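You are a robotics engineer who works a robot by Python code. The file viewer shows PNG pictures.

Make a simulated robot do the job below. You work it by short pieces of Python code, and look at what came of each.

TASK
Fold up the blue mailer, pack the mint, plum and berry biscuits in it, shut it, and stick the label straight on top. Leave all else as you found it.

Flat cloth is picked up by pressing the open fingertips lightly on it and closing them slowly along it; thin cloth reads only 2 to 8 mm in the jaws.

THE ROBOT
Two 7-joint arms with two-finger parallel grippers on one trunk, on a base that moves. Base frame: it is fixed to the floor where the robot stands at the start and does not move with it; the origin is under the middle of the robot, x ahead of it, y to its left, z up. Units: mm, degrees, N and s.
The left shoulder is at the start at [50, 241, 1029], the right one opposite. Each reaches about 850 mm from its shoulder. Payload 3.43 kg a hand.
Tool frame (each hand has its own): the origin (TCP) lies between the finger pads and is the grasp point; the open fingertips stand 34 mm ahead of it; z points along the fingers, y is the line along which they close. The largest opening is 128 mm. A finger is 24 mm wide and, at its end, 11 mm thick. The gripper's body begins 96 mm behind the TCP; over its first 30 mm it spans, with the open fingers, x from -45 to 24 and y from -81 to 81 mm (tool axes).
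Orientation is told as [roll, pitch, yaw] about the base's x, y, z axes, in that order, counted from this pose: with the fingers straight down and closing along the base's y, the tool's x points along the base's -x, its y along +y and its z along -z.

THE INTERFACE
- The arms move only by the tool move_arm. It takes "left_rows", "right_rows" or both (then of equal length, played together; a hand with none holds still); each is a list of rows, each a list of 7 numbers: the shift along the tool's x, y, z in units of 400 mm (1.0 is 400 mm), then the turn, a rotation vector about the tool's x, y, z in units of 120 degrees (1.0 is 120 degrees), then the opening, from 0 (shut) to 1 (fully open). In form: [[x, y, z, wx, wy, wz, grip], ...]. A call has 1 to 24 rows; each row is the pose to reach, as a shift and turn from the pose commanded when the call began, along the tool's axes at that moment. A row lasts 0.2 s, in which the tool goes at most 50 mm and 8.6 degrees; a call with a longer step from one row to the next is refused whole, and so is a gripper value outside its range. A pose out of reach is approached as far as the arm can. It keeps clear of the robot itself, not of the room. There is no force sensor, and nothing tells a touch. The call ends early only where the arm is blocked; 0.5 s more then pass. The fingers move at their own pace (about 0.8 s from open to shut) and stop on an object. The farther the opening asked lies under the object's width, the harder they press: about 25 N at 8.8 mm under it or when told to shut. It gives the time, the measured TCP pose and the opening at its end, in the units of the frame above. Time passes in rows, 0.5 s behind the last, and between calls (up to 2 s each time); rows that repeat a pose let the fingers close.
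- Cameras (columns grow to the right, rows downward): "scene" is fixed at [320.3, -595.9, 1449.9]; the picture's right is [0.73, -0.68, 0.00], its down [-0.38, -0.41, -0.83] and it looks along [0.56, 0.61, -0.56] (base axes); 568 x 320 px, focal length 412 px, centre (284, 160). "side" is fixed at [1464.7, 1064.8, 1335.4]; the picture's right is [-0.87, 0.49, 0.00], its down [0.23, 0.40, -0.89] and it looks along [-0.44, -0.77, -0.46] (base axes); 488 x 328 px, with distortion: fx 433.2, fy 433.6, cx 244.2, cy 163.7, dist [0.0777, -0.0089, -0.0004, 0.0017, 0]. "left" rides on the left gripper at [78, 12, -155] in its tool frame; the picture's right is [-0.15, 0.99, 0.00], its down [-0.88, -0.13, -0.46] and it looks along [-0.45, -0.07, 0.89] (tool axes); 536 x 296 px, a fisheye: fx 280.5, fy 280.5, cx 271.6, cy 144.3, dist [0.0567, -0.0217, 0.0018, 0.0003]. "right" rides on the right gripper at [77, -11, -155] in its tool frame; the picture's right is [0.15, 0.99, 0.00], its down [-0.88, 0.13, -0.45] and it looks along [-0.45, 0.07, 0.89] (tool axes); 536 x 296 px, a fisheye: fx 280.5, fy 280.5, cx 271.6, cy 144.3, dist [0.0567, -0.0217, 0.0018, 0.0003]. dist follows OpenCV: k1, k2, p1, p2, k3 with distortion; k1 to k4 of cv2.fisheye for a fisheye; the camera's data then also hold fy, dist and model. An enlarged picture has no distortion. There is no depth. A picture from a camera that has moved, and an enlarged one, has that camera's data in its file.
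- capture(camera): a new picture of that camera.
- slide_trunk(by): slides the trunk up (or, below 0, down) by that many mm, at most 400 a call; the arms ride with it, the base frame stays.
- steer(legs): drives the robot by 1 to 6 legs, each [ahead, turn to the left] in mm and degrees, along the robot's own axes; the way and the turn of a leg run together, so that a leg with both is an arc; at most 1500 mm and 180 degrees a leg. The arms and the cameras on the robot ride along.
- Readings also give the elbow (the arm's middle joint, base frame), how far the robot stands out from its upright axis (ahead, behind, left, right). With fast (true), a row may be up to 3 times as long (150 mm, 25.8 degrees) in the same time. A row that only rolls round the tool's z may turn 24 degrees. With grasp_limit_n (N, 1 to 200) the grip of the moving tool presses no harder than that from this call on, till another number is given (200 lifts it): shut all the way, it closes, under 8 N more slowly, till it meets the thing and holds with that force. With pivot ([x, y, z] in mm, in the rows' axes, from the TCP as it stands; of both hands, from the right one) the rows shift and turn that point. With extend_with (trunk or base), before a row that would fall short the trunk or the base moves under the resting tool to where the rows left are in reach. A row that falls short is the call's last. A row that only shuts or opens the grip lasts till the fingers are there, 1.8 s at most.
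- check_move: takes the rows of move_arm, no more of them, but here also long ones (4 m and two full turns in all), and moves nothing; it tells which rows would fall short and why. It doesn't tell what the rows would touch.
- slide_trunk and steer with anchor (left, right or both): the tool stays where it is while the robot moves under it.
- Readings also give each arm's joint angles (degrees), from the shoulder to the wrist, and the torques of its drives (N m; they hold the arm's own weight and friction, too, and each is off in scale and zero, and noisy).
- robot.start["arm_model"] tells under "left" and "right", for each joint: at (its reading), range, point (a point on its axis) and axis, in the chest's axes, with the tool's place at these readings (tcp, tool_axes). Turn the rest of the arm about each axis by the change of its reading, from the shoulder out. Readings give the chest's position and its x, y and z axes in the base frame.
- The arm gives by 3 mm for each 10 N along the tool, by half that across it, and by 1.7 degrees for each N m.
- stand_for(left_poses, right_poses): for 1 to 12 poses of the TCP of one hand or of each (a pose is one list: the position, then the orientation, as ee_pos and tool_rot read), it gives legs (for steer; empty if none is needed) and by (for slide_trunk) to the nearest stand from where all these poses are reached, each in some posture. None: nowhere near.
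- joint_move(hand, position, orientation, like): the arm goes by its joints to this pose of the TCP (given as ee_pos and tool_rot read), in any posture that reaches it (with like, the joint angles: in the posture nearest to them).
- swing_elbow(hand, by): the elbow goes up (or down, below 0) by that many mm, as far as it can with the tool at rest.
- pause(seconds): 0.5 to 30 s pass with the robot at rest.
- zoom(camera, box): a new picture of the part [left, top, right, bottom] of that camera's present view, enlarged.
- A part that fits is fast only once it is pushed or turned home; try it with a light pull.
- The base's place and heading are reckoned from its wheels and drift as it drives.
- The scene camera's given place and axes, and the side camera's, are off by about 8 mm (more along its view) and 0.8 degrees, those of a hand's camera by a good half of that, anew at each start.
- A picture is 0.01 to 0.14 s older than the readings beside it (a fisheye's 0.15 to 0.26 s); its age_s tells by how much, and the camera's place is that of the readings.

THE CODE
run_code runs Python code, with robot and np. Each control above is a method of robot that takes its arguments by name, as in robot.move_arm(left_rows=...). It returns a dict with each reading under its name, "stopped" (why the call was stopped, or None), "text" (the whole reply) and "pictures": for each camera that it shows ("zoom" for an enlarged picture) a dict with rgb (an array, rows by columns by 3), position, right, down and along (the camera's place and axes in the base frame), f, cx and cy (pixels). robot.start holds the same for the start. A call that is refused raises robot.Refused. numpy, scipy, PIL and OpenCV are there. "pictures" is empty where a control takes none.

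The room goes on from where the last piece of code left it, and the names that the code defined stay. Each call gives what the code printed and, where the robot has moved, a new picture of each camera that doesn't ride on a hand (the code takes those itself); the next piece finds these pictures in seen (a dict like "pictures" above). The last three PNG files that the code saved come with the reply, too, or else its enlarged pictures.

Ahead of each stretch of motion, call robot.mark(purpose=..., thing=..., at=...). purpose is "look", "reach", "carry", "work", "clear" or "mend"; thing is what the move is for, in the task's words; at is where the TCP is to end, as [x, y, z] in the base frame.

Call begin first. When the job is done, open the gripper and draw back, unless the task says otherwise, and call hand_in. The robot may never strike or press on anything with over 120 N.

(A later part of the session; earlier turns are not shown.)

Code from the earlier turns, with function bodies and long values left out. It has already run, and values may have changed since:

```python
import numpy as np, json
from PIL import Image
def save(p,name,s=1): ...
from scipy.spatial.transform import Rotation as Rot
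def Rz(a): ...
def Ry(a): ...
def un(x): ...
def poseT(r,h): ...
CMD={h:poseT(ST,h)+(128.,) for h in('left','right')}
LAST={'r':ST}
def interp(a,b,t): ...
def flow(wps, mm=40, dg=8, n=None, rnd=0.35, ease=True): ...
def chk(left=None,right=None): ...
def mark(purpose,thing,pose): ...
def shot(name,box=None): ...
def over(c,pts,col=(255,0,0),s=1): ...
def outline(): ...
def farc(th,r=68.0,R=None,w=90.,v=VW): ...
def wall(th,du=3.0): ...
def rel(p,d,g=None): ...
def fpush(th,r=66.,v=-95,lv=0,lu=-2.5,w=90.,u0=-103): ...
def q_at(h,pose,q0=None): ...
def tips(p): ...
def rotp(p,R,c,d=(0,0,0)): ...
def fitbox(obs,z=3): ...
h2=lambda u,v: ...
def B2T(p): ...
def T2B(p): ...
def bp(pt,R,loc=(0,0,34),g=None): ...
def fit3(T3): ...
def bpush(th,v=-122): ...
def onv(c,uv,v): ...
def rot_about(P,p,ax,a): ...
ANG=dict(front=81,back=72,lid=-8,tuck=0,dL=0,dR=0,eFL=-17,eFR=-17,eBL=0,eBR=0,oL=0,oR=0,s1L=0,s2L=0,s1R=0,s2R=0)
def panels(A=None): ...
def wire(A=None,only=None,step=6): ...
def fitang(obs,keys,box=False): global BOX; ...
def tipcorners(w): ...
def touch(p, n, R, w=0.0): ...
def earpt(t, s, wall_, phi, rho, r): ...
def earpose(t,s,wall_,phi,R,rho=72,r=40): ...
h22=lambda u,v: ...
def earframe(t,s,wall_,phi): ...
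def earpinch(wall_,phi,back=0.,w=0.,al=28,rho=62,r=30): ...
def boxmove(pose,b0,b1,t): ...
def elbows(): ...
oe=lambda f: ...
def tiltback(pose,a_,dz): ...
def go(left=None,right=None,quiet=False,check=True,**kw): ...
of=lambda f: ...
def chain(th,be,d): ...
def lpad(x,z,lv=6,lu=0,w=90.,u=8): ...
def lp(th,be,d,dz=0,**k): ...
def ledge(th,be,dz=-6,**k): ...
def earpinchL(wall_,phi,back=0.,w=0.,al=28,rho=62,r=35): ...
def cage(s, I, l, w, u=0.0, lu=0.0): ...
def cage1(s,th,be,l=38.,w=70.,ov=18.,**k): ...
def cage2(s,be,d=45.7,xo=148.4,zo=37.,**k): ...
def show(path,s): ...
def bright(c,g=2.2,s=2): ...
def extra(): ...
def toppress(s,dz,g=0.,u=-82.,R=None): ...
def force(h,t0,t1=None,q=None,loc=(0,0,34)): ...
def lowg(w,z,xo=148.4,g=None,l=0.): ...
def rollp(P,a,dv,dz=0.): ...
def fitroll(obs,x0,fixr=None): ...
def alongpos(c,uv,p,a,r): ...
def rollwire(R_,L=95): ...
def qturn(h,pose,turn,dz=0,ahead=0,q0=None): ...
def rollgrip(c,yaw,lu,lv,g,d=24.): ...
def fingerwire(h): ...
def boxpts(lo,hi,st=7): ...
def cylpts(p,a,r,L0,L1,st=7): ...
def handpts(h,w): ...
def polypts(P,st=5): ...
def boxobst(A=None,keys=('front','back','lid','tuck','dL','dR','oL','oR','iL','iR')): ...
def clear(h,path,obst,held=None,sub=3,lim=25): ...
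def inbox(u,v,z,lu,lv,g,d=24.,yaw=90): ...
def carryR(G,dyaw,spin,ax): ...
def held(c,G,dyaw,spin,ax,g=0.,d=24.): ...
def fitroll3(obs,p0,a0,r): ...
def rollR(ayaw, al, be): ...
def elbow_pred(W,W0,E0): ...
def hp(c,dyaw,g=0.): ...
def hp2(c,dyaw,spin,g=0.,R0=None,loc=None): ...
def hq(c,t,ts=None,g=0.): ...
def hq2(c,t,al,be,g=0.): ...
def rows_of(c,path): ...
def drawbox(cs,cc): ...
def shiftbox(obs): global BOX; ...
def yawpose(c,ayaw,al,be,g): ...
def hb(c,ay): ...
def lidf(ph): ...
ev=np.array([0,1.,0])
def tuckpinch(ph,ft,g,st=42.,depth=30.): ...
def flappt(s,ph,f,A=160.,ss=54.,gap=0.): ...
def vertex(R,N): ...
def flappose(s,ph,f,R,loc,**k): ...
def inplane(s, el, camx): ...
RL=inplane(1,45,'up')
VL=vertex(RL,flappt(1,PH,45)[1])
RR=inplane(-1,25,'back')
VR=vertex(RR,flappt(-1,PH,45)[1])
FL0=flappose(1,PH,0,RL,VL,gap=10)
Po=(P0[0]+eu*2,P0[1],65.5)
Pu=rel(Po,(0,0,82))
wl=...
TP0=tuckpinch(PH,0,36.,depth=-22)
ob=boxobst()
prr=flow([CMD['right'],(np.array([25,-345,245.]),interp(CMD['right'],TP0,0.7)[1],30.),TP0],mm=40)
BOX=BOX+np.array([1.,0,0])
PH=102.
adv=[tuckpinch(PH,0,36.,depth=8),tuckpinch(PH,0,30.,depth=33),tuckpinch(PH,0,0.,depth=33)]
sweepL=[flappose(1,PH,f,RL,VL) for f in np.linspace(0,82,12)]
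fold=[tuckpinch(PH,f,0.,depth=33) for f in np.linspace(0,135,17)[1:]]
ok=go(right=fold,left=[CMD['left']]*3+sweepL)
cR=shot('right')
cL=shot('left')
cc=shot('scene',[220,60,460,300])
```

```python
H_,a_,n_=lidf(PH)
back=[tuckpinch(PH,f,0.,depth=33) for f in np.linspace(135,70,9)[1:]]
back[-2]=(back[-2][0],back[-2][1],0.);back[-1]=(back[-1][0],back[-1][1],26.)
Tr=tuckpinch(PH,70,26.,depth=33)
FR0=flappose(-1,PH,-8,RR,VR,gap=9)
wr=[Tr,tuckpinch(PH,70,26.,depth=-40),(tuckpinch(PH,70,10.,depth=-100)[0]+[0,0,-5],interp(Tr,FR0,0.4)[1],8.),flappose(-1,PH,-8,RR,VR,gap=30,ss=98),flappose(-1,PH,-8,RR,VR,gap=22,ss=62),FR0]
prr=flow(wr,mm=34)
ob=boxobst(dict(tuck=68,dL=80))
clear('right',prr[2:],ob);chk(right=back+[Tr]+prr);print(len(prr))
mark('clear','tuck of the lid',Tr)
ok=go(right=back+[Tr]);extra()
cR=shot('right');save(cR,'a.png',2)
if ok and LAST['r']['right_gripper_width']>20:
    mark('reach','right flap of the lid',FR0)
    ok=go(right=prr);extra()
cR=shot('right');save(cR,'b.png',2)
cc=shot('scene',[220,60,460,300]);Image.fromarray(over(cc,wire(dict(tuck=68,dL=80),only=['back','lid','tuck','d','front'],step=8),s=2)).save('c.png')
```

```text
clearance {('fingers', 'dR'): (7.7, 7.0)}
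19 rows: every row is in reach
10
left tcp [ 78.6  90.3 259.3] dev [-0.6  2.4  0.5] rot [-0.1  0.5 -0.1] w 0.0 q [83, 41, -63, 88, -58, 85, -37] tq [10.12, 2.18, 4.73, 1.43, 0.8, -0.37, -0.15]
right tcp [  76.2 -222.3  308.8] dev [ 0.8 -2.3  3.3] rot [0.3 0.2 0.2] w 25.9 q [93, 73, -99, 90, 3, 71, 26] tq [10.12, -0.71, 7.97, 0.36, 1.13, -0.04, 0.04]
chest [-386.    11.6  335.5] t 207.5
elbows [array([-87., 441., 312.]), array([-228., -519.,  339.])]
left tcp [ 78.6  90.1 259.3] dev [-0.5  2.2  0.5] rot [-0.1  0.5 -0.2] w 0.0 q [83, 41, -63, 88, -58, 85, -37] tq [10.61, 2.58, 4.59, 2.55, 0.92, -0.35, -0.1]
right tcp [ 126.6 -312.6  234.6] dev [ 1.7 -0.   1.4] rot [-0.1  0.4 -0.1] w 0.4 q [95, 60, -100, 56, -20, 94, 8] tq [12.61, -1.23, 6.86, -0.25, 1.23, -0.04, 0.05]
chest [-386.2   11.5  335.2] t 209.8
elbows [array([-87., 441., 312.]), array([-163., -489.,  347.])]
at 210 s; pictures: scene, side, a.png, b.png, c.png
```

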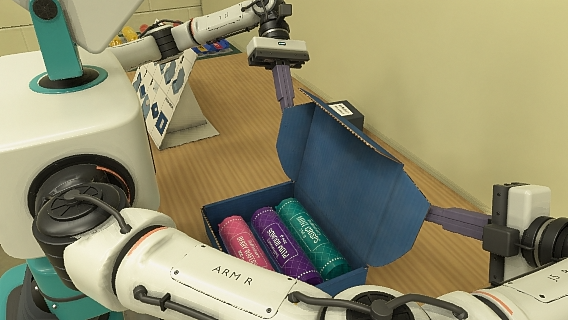

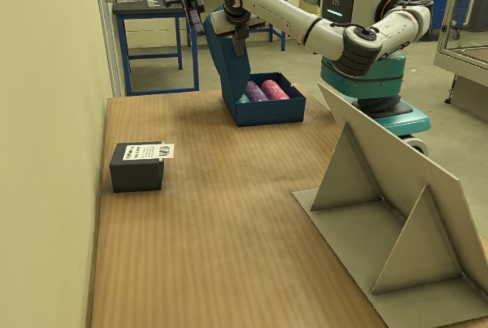

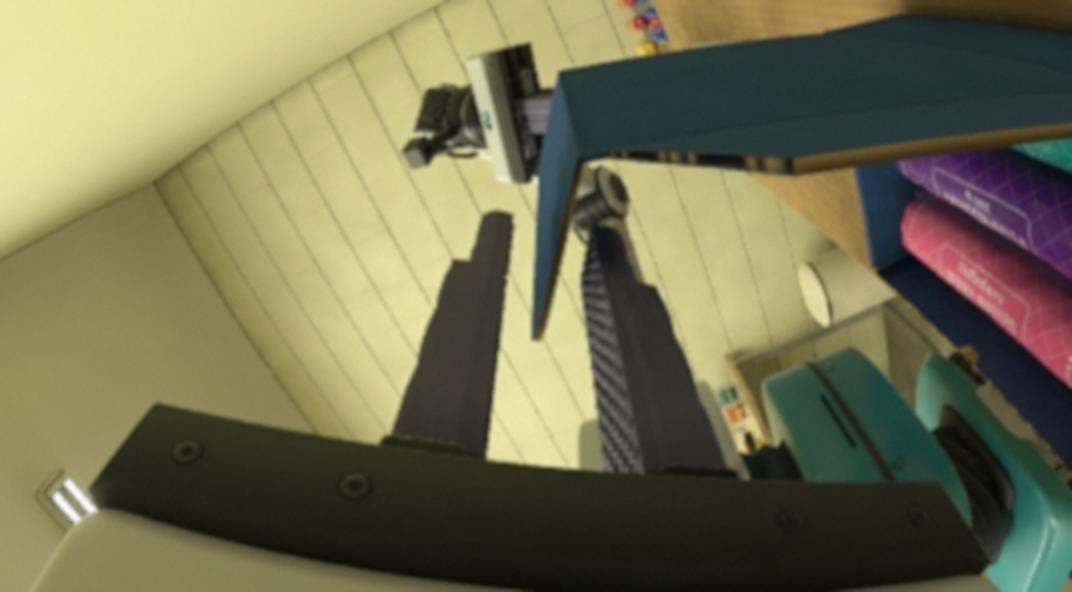

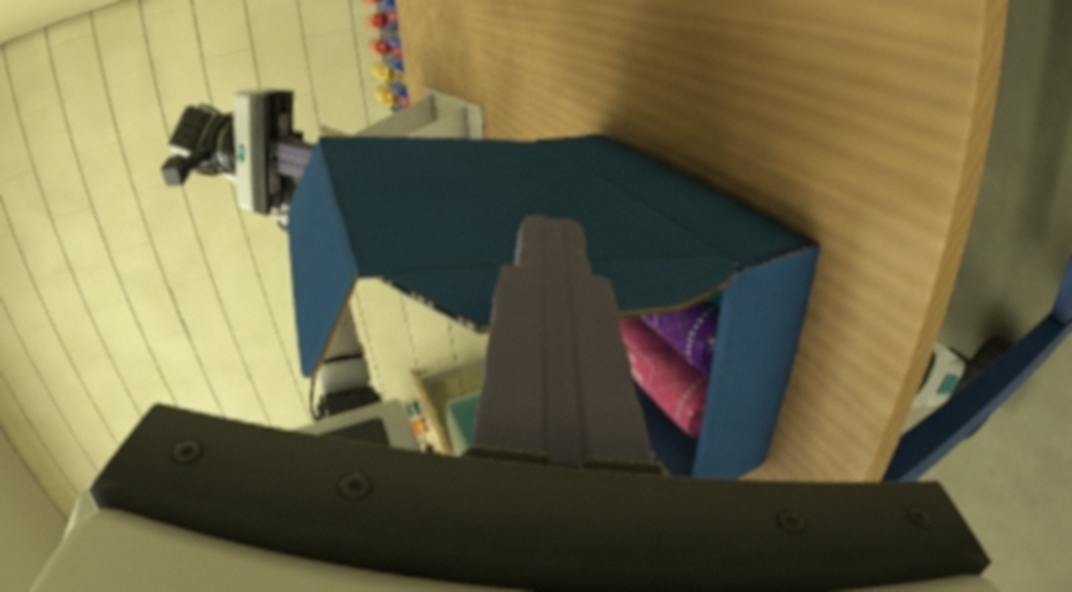

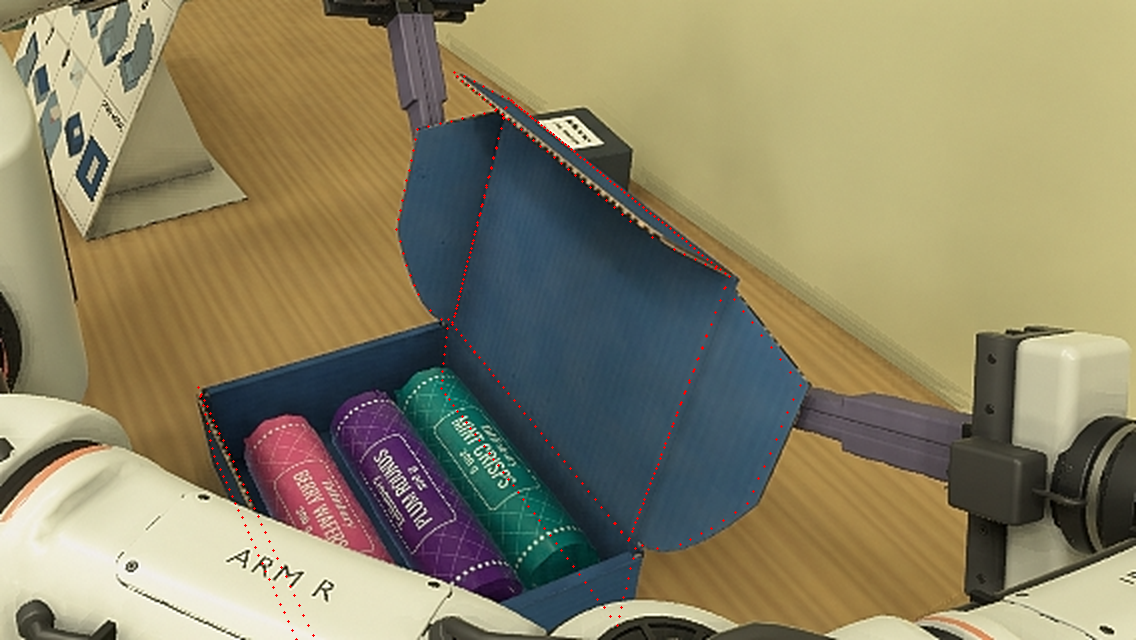

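```python
ANG['tuck']=68
fR=[-8,4,16,28,40,52,64,76,86,94];fL=[82]*6+[85,89,93,96]
pr_=[flappose(-1,PH,f,RR,VR) for f in fR];pl_=[flappose(1,PH,f,RL,VL) for f in fL]
def turnv(R,deg): return Ry(deg)@R
def Lclose(ph,f=96,**k): return flappose(1,ph,f,turnv(RL,-(PH-ph)*0.12),VL,**k)
def Rclose(ph,f=94,**k): return flappose(-1,ph,f,turnv(RR,-(PH-ph)*0.12),VR,**k)
print(Lclose(30)[1][:,2].round(2),Rclose(30)[1][:,2].round(2))
phs=[96,88,80,72,64,56,49,42,36,31]
chk(left=pl_+[Lclose(p) for p in phs],right=pr_+[Rclose(p) for p in phs])
mark('work','right flap and lid',Rclose(72))
ok=go(left=pl_+[Lclose(p) for p in phs[:4]],right=pr_+[Rclose(p) for p in phs[:4]]);extra()
cR=shot('right');save(cR,'a.png',2)
cL=shot('left');save(cL,'b.png',2)
cc=shot('scene',[220,60,460,300]);Image.fromarray(over(cc,wire(dict(lid=180-86-72,dL=93,dR=93),only=['back','lid','tuck','d','front'],step=8),s=2)).save('c.png')
```

```text
[-0.08 -0.7  -0.71] [ 0.03  0.91 -0.42]
20 rows: every row is in reach
left tcp [ -4.7  81.9 232.2] dev [-0.5  2.4  4.6] rot [-0.8 -0.2  0.3] w 0.0 q [77, 52, -63, 114, -61, 72, -30] tq [7.21, 2.58, 2.69, 2.55, 0.41, 0.65, -0.21]
right tcp [ -20.1 -249.2  223.6] dev [3.3 0.6 6.9] rot [ 0.8  0.1 -0.1] w 0.4 q [98, 89, -102, 107, -25, 72, 13] tq [2.6, -2.83, 3.55, 0.78, -1.11, 0.77, -0.1]
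chest [-386.2   11.6  335.5] t 213.0
elbows [array([-135.,  486.,  298.]), array([-309., -540.,  336.])]
at 214 s; pictures: scene, side, a.png, b.png, c.png
```

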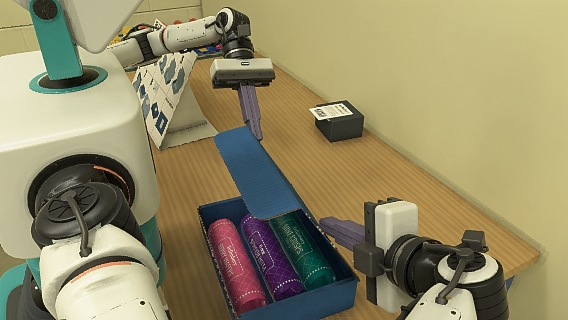

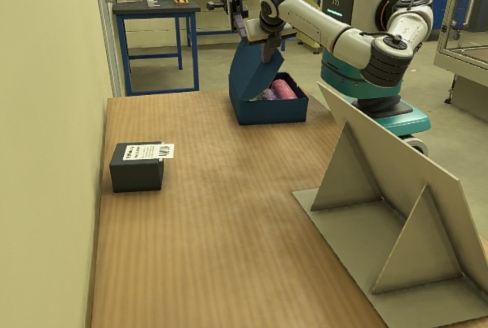

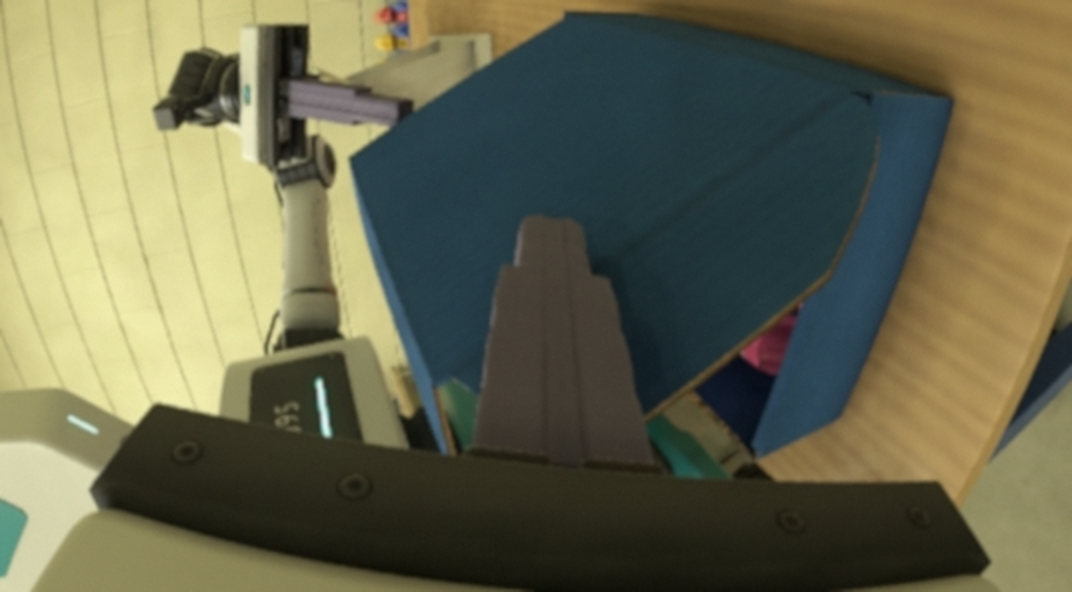

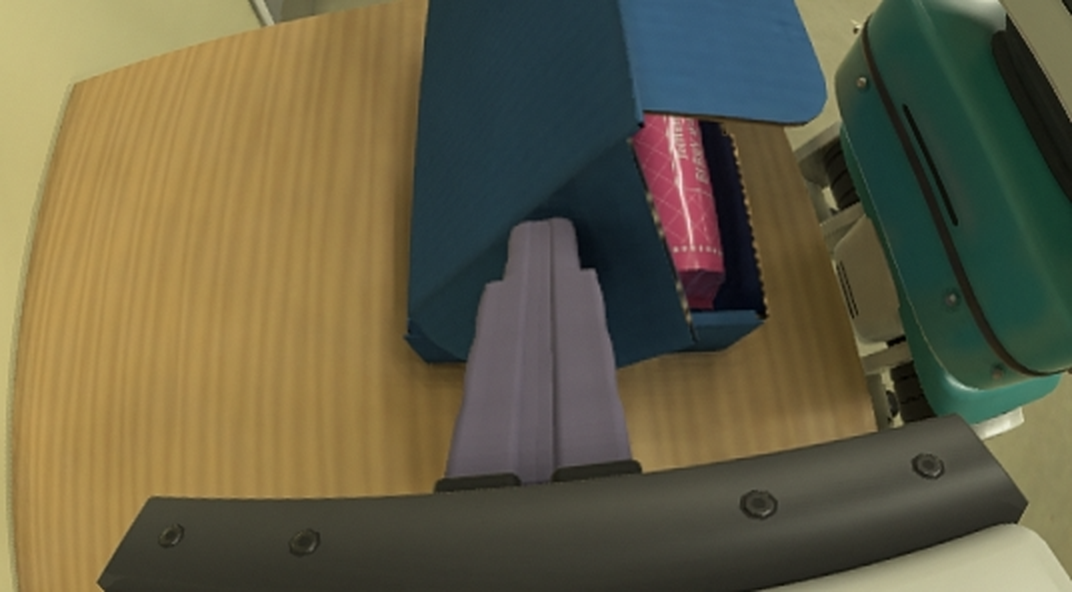

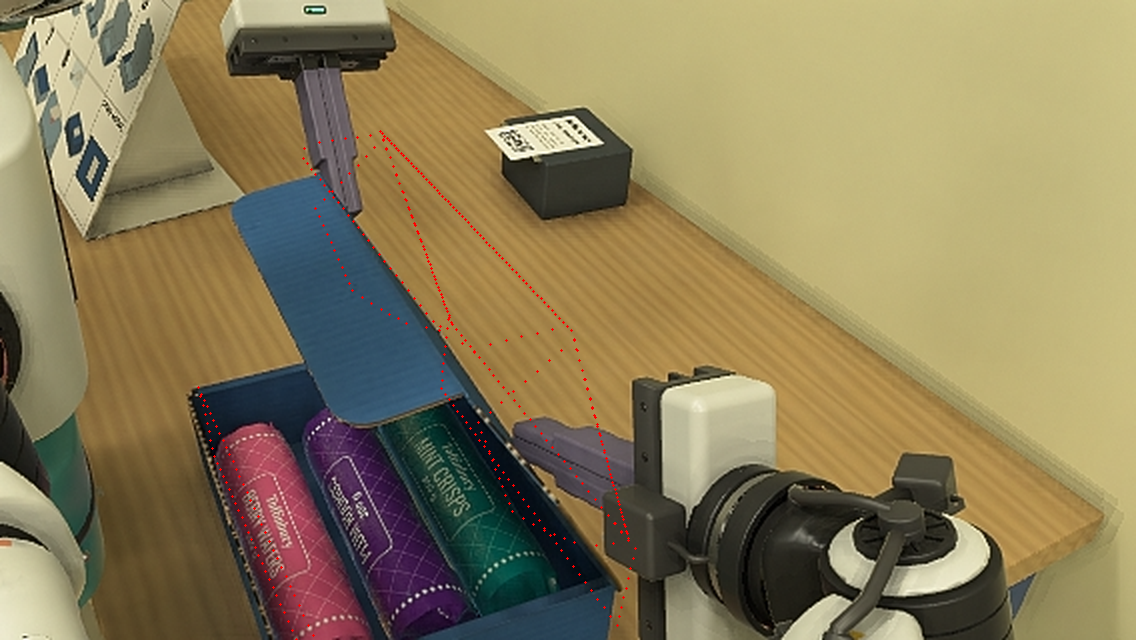

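```python
cc=shot('scene',[180,110,400,320]);cs=shot('side',[205,15,325,135])
save(cc,'a.png',2);save(cs,'b.png',2)
z=shot('right',[330,20,500,200]);bright(z,s=1.8).save('c.png')
```

```text
at 214 s; pictures: a.png, b.png, c.png
```

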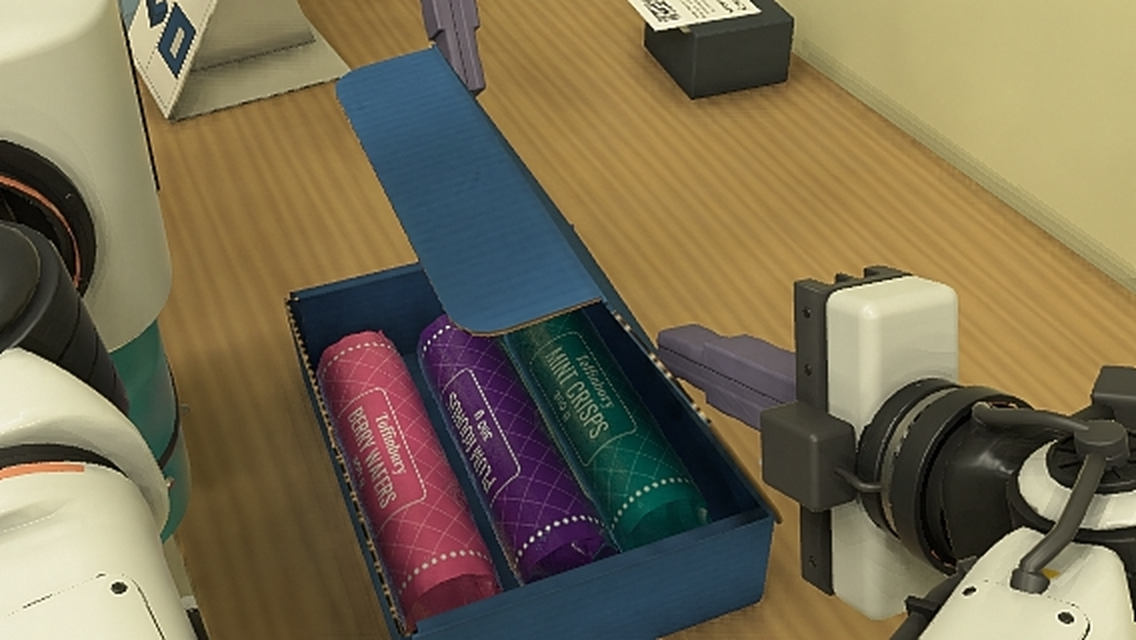

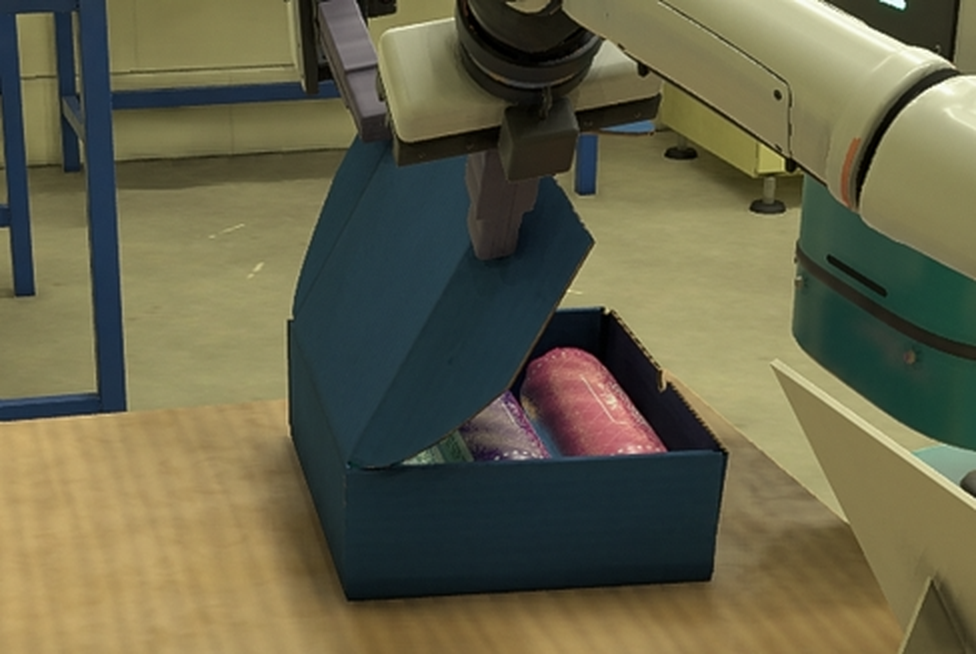

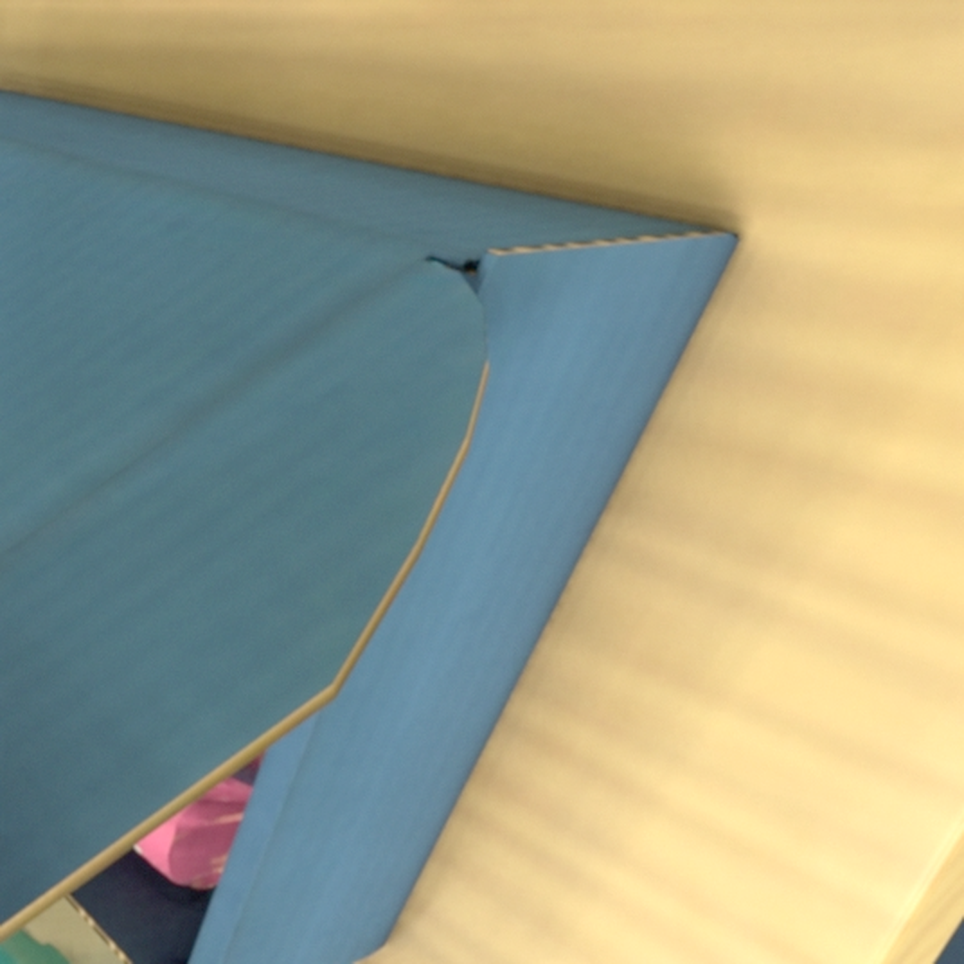

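```python
cR=shot('right');cL=shot('left')
ANG.update(lid=180-86-57,dL=55,dR=40)
obs=[(cs,np.array([348,599])/2,'floor',2),(cs,np.array([711,581])/2,'floor',3),(cs,np.array([291,435])/2,'floor',1),(cc,np.array([763,600])/2,'floor',1),
     (cc,np.array([289,297])/2,'front',2),(cs,np.array([607,309])/2,'front',1),(cs,np.array([727,452])/2,'front',2),(cs,np.array([289,321])/2,'back',1),
     (cc,np.array([435,47])/2,'lid',2),(cc,np.array([605,300])/2,'lid',1),(cs,np.array([593,241])/2,'dL',6),(cs,np.array([508,387])/2,'dL',5),(z,np.array([333,692])/1.8,'dR',5),(cR,np.array([352,160])/2,'lid',2),(cL,np.array([641,125])/2,'lid',2),(cL,np.array([693,340])/2,'dL',6)]
fitang(obs,['lid','dL','dR','back','front'],box=True)
print('phi',180-ANG['back']-ANG['lid'])
W_=wire(only=['back','lid','tuck','d','front','floor'],step=8)
Image.fromarray(over(cc,W_,s=2)).save('a.png');Image.fromarray(over(cs,W_,s=2)).save('b.png');Image.fromarray(over(cR,W_,s=2)).save('c.png')
H_,a_,n_=lidf(180-ANG['back']-ANG['lid'])
for h,s in(('left',1),('right',-1)):
    p,R=poseT(LAST['r'],h)
    for x in(-11.3,11.3):
        for y in(-10.3,10.3):
            X=T2B(p+R@[x,y,33.3])-H_;print(h,x,y,'A',round(X@a_),'n',round(X@n_,1),'out',round(s*X[1]-135.1,1))
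```

```text
{'lid': 29.3, 'dL': 38.5, 'dR': -1.2, 'back': 90.1, 'front': 87.0} [-54.2 -89.8  -6.3] [-0.2  1.1 -1.6 -0.3  0.4 -0.9 -3.3 -0.3 -0.3  0.2  1.2  1.  -2.8  0.1
  0.9  2.  -0.2 -2.3  1.8  0.6  0.   1.7 -0.2  1.6  8.9 -0.1 -7.9 -3.7
  0.5 -1.4  1.4  1.9]
phi 60.55366042016115
left -11.3 -10.3 A 139 n -0.1 out 25.4
left -11.3 10.3 A 152 n 16.3 out 24.2
left 11.3 -10.3 A 152 n -10.7 out 9.8
left 11.3 10.3 A 164 n 5.7 out 8.6
right -11.3 -10.3 A 158 n -11.0 out -14.4
right -11.3 10.3 A 143 n 0.0 out -5.8
right 11.3 -10.3 A 144 n -28.9 out -15.6
right 11.3 10.3 A 129 n -17.9 out -7.0
at 214 s; pictures: a.png, b.png, c.png
```

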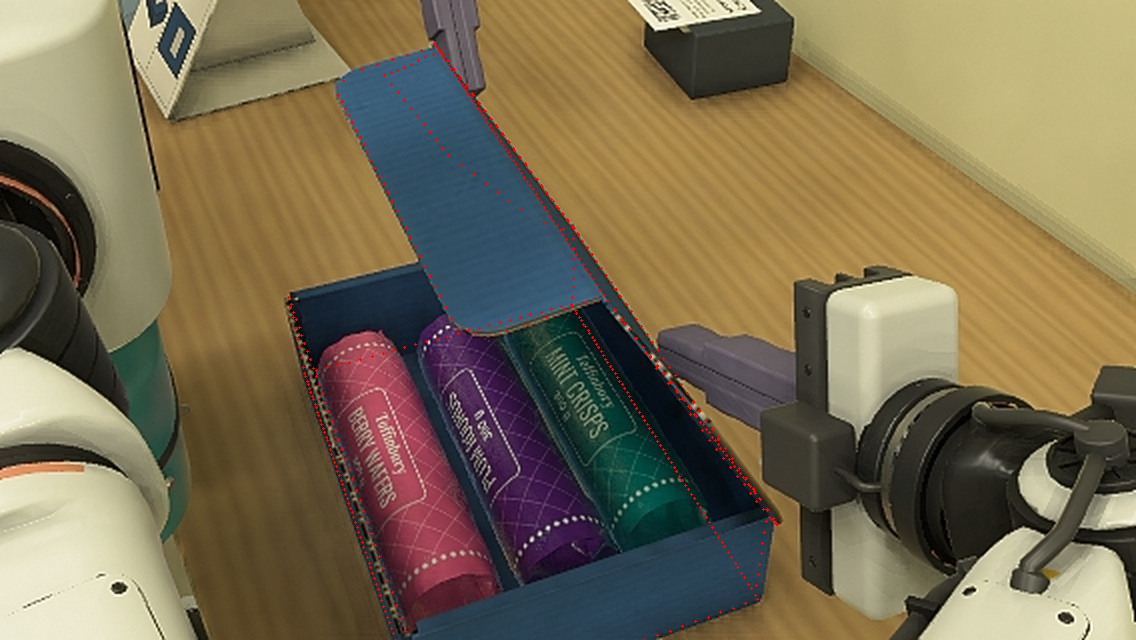

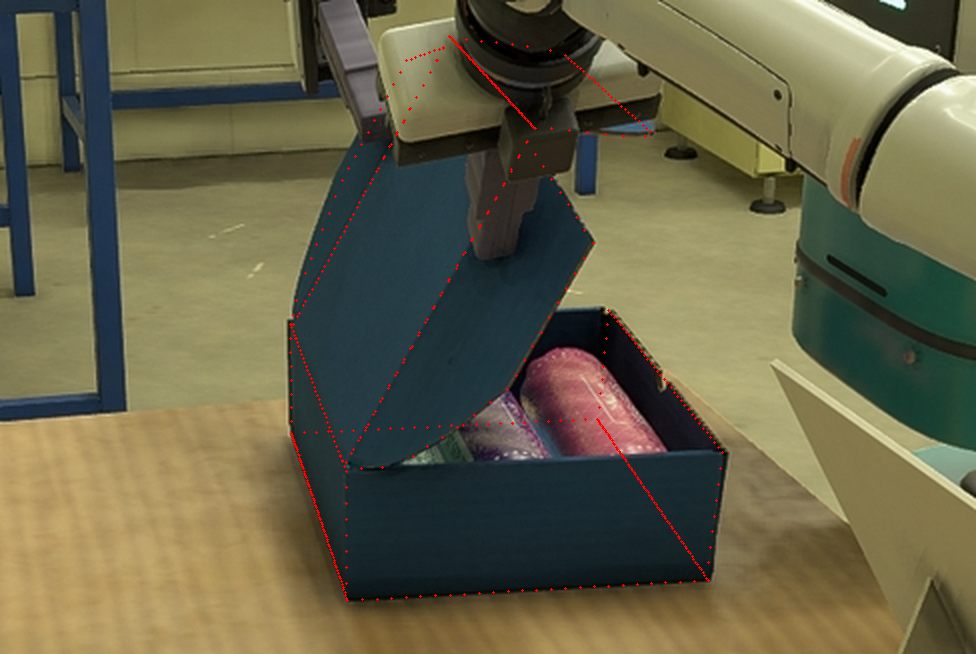

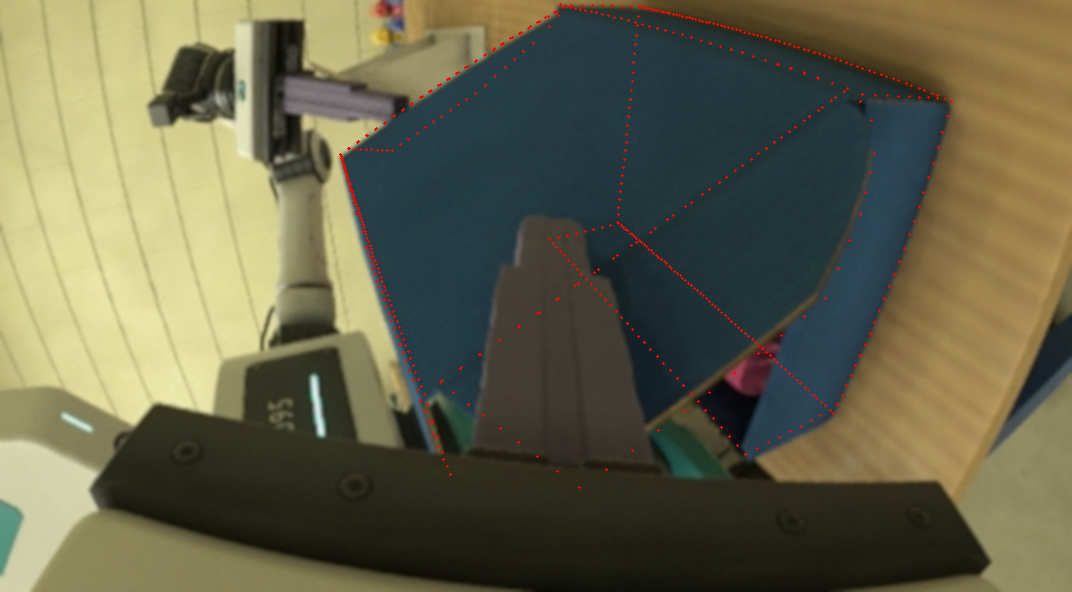

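```python
def cageR(s,ph,el,ga):
    H,a,n=lidf(ph);e=np.radians(el);g=np.radians(ga)
    d=-s*ev*np.cos(g)+n*np.sin(g)          # pointing inward and forward
    z=d*np.cos(e)-a*np.sin(e);x=d*np.sin(e)+a*np.cos(e)
    return np.column_stack([x,np.cross(z,x),z])
def cagep(s,ph,f,el,ga=35.,A=150.,ss=46.,gap=0.,bgap=0.5,wmin=0.):
    H,a,n=lidf(ph);R=cageR(s,ph,el,ga);yF=R[:,1]*np.sign(R[:,1]@n)
    P,N=flappt(s,ph,f,A,ss,gap)
    V=np.array([R[:,0]*x+yF*y for x in(-11.3,11.3) for y in(0.5,10.5)])      # front finger's tip corners, from its pad's middle
    c=V.mean(0);Fp=P-c+N*(c@N-(V@N).min())-R[:,2]*-0.7
    nB=max((Fp+R[:,0]*x-H)@n for x in(-11.3,11.3))
    w=max(wmin,(nB+1.5+bgap)/(yF@n))
    return bp(Fp-yF*w/2,R,(0,0,34),float(w))
def forkp(s,ph,el,depth,g,A=140.):
    H,a,n=lidf(ph);return bp(H+a*A+s*ev*(203.3-depth),cageR(s,ph,el,0),(0,0,34),g)
def lidcoords(p,ph,s):
    H,a,n=lidf(ph);out=[]
    for y in(p[2]/2+11,p[2]/2,-p[2]/2,-p[2]/2-11):
        X=T2B(p[0]+p[1]@[0,y,34])-H;out.append((round(X@a),round(X@n),round(s*X[1]-135.1)))
    return out
ANG['back']=88.
for f in(20,35,55,75,90,110,125): p=cagep(1,92,f,40);print(f,round(p[2]),lidcoords(p,92,1))
LS=cagep(1,92,22,40,gap=10,wmin=0)
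RS=forkp(-1,84,25,-24,44.)
PL=CMD['left'];PR=CMD['right']
def about_hinge(p,deg,out=0.,s=1):
    H=B2T(lidf(60)[0]);ax=Rz(BOX[2])@ev;R=Rot.from_rotvec(np.radians(deg)*ax).as_matrix()
    return (H+R@(p[0]-H)+ax*s*out,p[1],p[2])
pl=flow([PL,about_hinge(PL,14,10),LS],mm=26)
m1=about_hinge(PR,24,20,-1);m2=about_hinge(PR,32,95,-1)
prr=flow([PR,(m1[0],interp(PR,RS,0.25)[1],0.),(m2[0],interp(PR,RS,0.7)[1],25.),RS],mm=34)
for ph in(75,90):
    ob=boxobst(dict(lid=180-88-ph,dL=35,dR=0));clear('right',prr[5:],ob)
clear('left',[LS,LS],boxobst(dict(lid=0,dL=35,dR=0)))
chk(left=pl,right=prr);print(len(pl),len(prr),q_at('left',LS),q_at('right',RS))
```

```text
20 10 [(150, 11, 49), (150, 2, 43), (150, -6, 38), (150, -15, 31)]
35 25 [(150, 23, 46), (150, 14, 40), (150, -6, 26), (150, -15, 19)]
55 42 [(150, 37, 36), (150, 28, 30), (150, -6, 6), (150, -15, -1)]
75 53 [(150, 47, 24), (150, 38, 18), (150, -6, -13), (150, -15, -19)]
90 59 [(150, 51, 13), (150, 42, 7), (150, -6, -27), (150, -15, -33)]
110 59 [(150, 51, -4), (150, 42, -10), (150, -6, -44), (150, -15, -50)]
125 54 [(150, 47, -17), (150, 38, -23), (150, -6, -54), (150, -15, -60)]
clearance {('fingers', 'dR'): (16.4, 6.3)}
clearance {('fingers', 'dR'): (0.4, 1.7)}
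clearance {('fingers', 'dL'): (20.7, 1.0)}
14 rows: every row is in reach
8 14 (array([ 97.,  23., -92.,  52., -34., 104., -93.]), np.float64(0.0), 11) (array([ 79.,  91., -80.,  90., -25.,  83., -94.]), np.float64(0.0), 32)
at 214 s; pictures: scene, side
```

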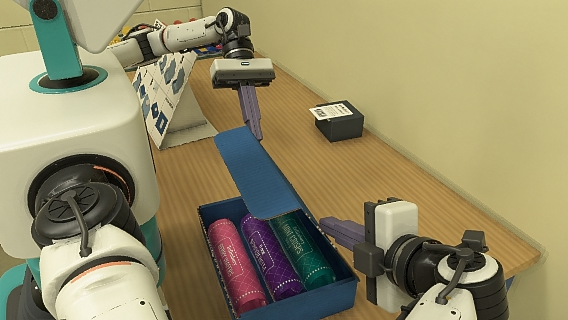

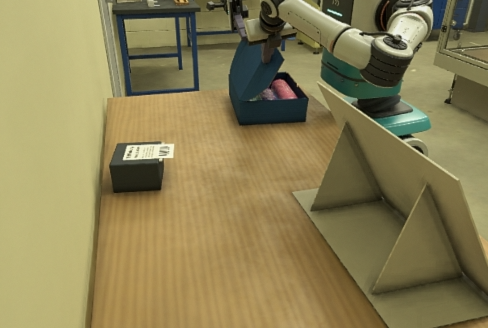

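```python
LS=cagep(1,92,25,40,ga=30,gap=10)
pl=flow([PL,about_hinge(PL,14,10),LS],mm=26)
m1=about_hinge(PR,26,35,-1);m2=about_hinge(PR,32,118,-1)
prr=flow([PR,(m1[0],interp(PR,RS,0.25)[1],0.),(m2[0],interp(PR,RS,0.7)[1],25.),RS],mm=36)
mark('mend','lid flaps of the mailer',RS)
ok=go(left=pl,right=prr);extra()
cR=shot('right');cL=shot('left');cc=shot('scene',[180,70,440,320]);cs=shot('side',[195,5,325,135])
save(cR,'a.png',2);save(cc,'b.png',2);save(cs,'c.png',2)
```

```text
left tcp [ 99.7 100.3 250.4] dev [0.1 1.8 1.5] rot [-0.1  0.2  0. ] w 1.8 q [83, 26, -62, 59, -55, 108, -78] tq [12.56, 2.95, 4.66, 3.01, 0.89, 0.1, -0.08]
right tcp [  10.8 -357.8  233.6] dev [ 1.6 -1.2  1.9] rot [ 0.3  0.2 -0.1] w 44.4 q [90, 91, -90, 89, -24, 83, -94] tq [5.64, -0.06, 7.49, 0.01, 1.19, -0.05, 0.05]
chest [-386.1   11.4  335.3] t 217.9
elbows [array([-49., 371., 311.]), array([-322., -540.,  332.])]
at 218 s; pictures: scene, side, a.png, b.png, c.png
```

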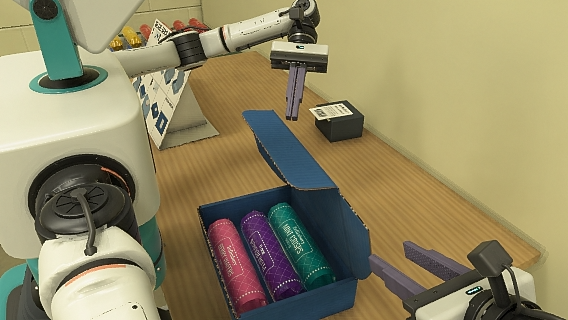

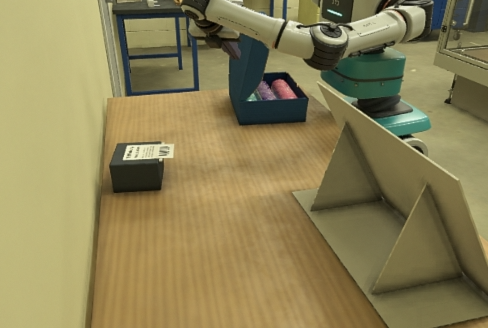

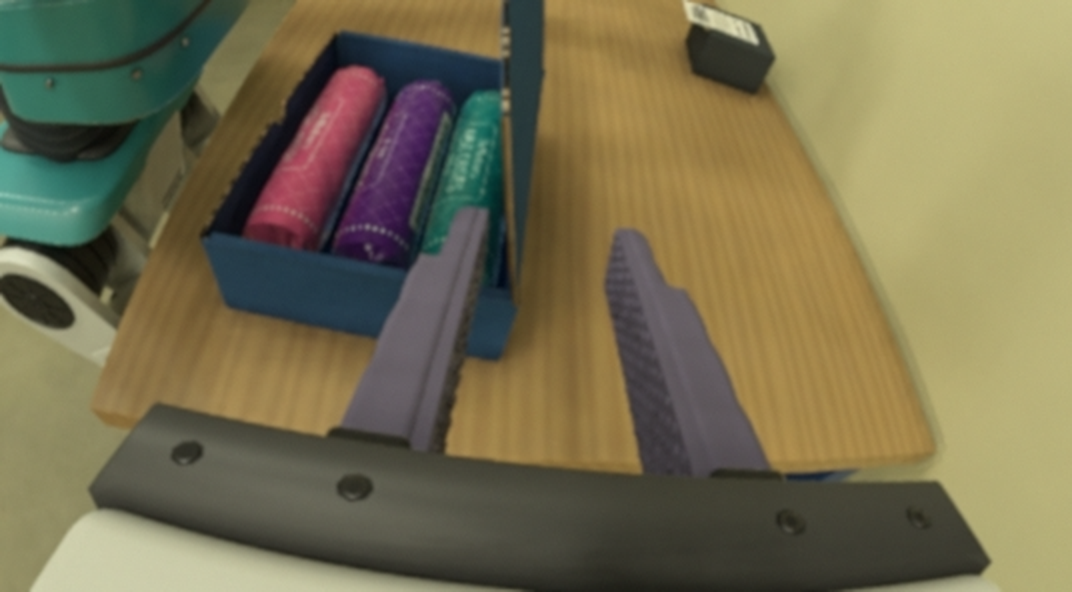

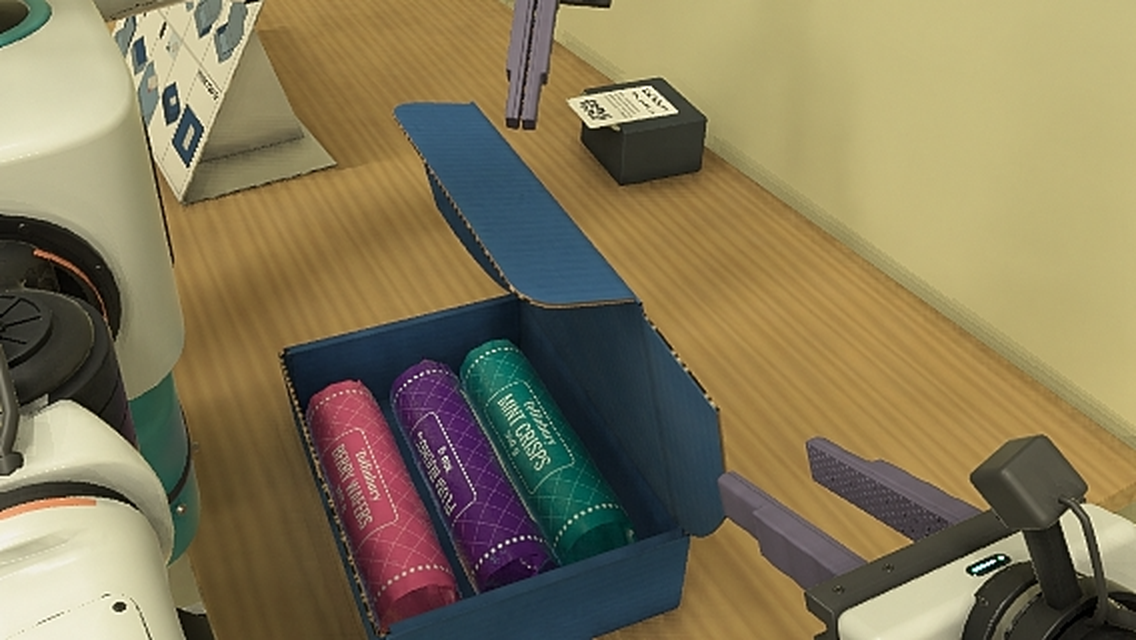

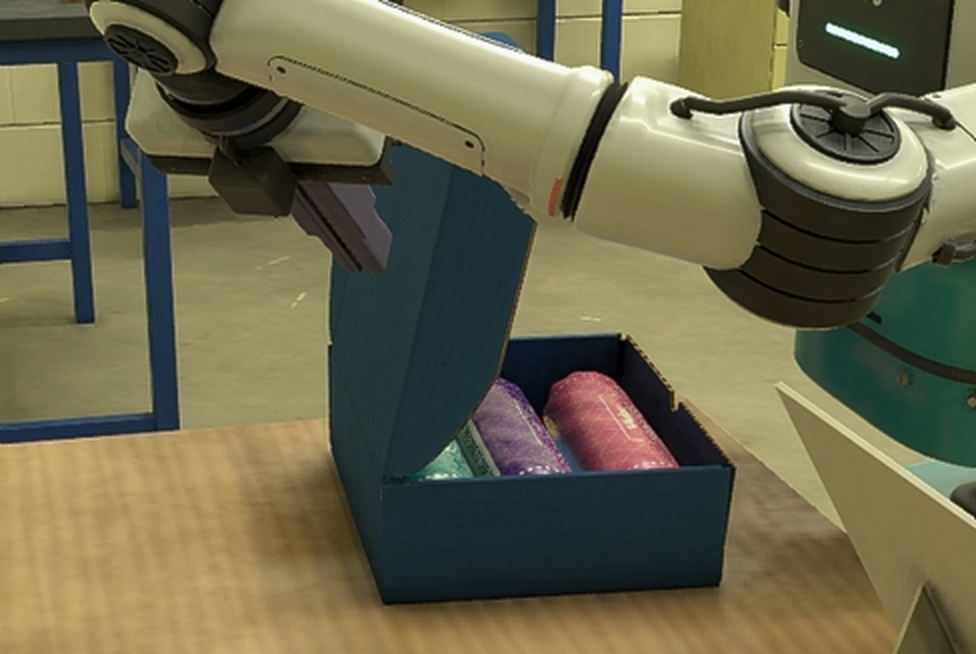

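```python
ANG.update(lid=14,dL=32,dR=0,back=87)
obs=[(cs,np.array([384,603])/2,'floor',2),(cs,np.array([720,585])/2,'floor',3),(cs,np.array([332,450])/2,'floor',1),(cc,np.array([679,606])/2,'floor',1),
     (cc,np.array([281,354])/2,'front',2),(cs,np.array([622,336])/2,'front',1),(cs,np.array([734,467])/2,'front',2),(cs,np.array([330,346])/2,'back',1),(cs,np.array([384,481])/2,'back',2),
     (cc,np.array([473,103])/2,'lid',2),(cc,np.array([640,303])/2,'lid',1),(cs,np.array([536,221])/2,'dL',6),(cs,np.array([500,376])/2,'dL',5),(cc,np.array([718,411])/2,'dR',6),(cR,np.array([506,112])/2,'dR',6),(cR,np.array([206,238])/2,'front',1),(cR,np.array([341,33])/2,'front',2),(cR,np.array([501,359])/2,'floor',1)]
fitang(obs,['lid','dL','dR','back','front'],box=True)
PH1=180-ANG['back']-ANG['lid'];print('phi',PH1)
W_=wire(only=['back','lid','tuck','d','front','floor'],step=8)
Image.fromarray(over(cc,W_,s=2)).save('a.png');Image.fromarray(over(cs,W_,s=2)).save('b.png');Image.fromarray(over(cR,W_,s=2)).save('c.png')
print(lidcoords(poseT(LAST['r'],'right')+(44.4,),PH1,-1))
```

```text
{'lid': 12.5, 'dL': 36.7, 'dR': -3.7, 'back': 90.5, 'front': 87.4} [-54.7 -90.6  -6.1] [ 0.9  1.2 -1.1  0.3 -0.2  0.2 -1.8  0.2  0.5 -0.7  1.4  0.2 -2.3 -0.1
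  0.9  2.1  0.6  2.6 -0.8 -1.1  0.9 -0.1  0.6  2.1 -0.7  0.1 -1.4  2.5
  0.9  7.1 -0.  -0.3 -2.3 -0.5  0.4  2.3]
phi 77.00305387662377
[(136, -55, 93), (137, -44, 93), (143, 0, 93), (144, 11, 93)]
at 218 s; pictures: a.png, b.png, c.png
```

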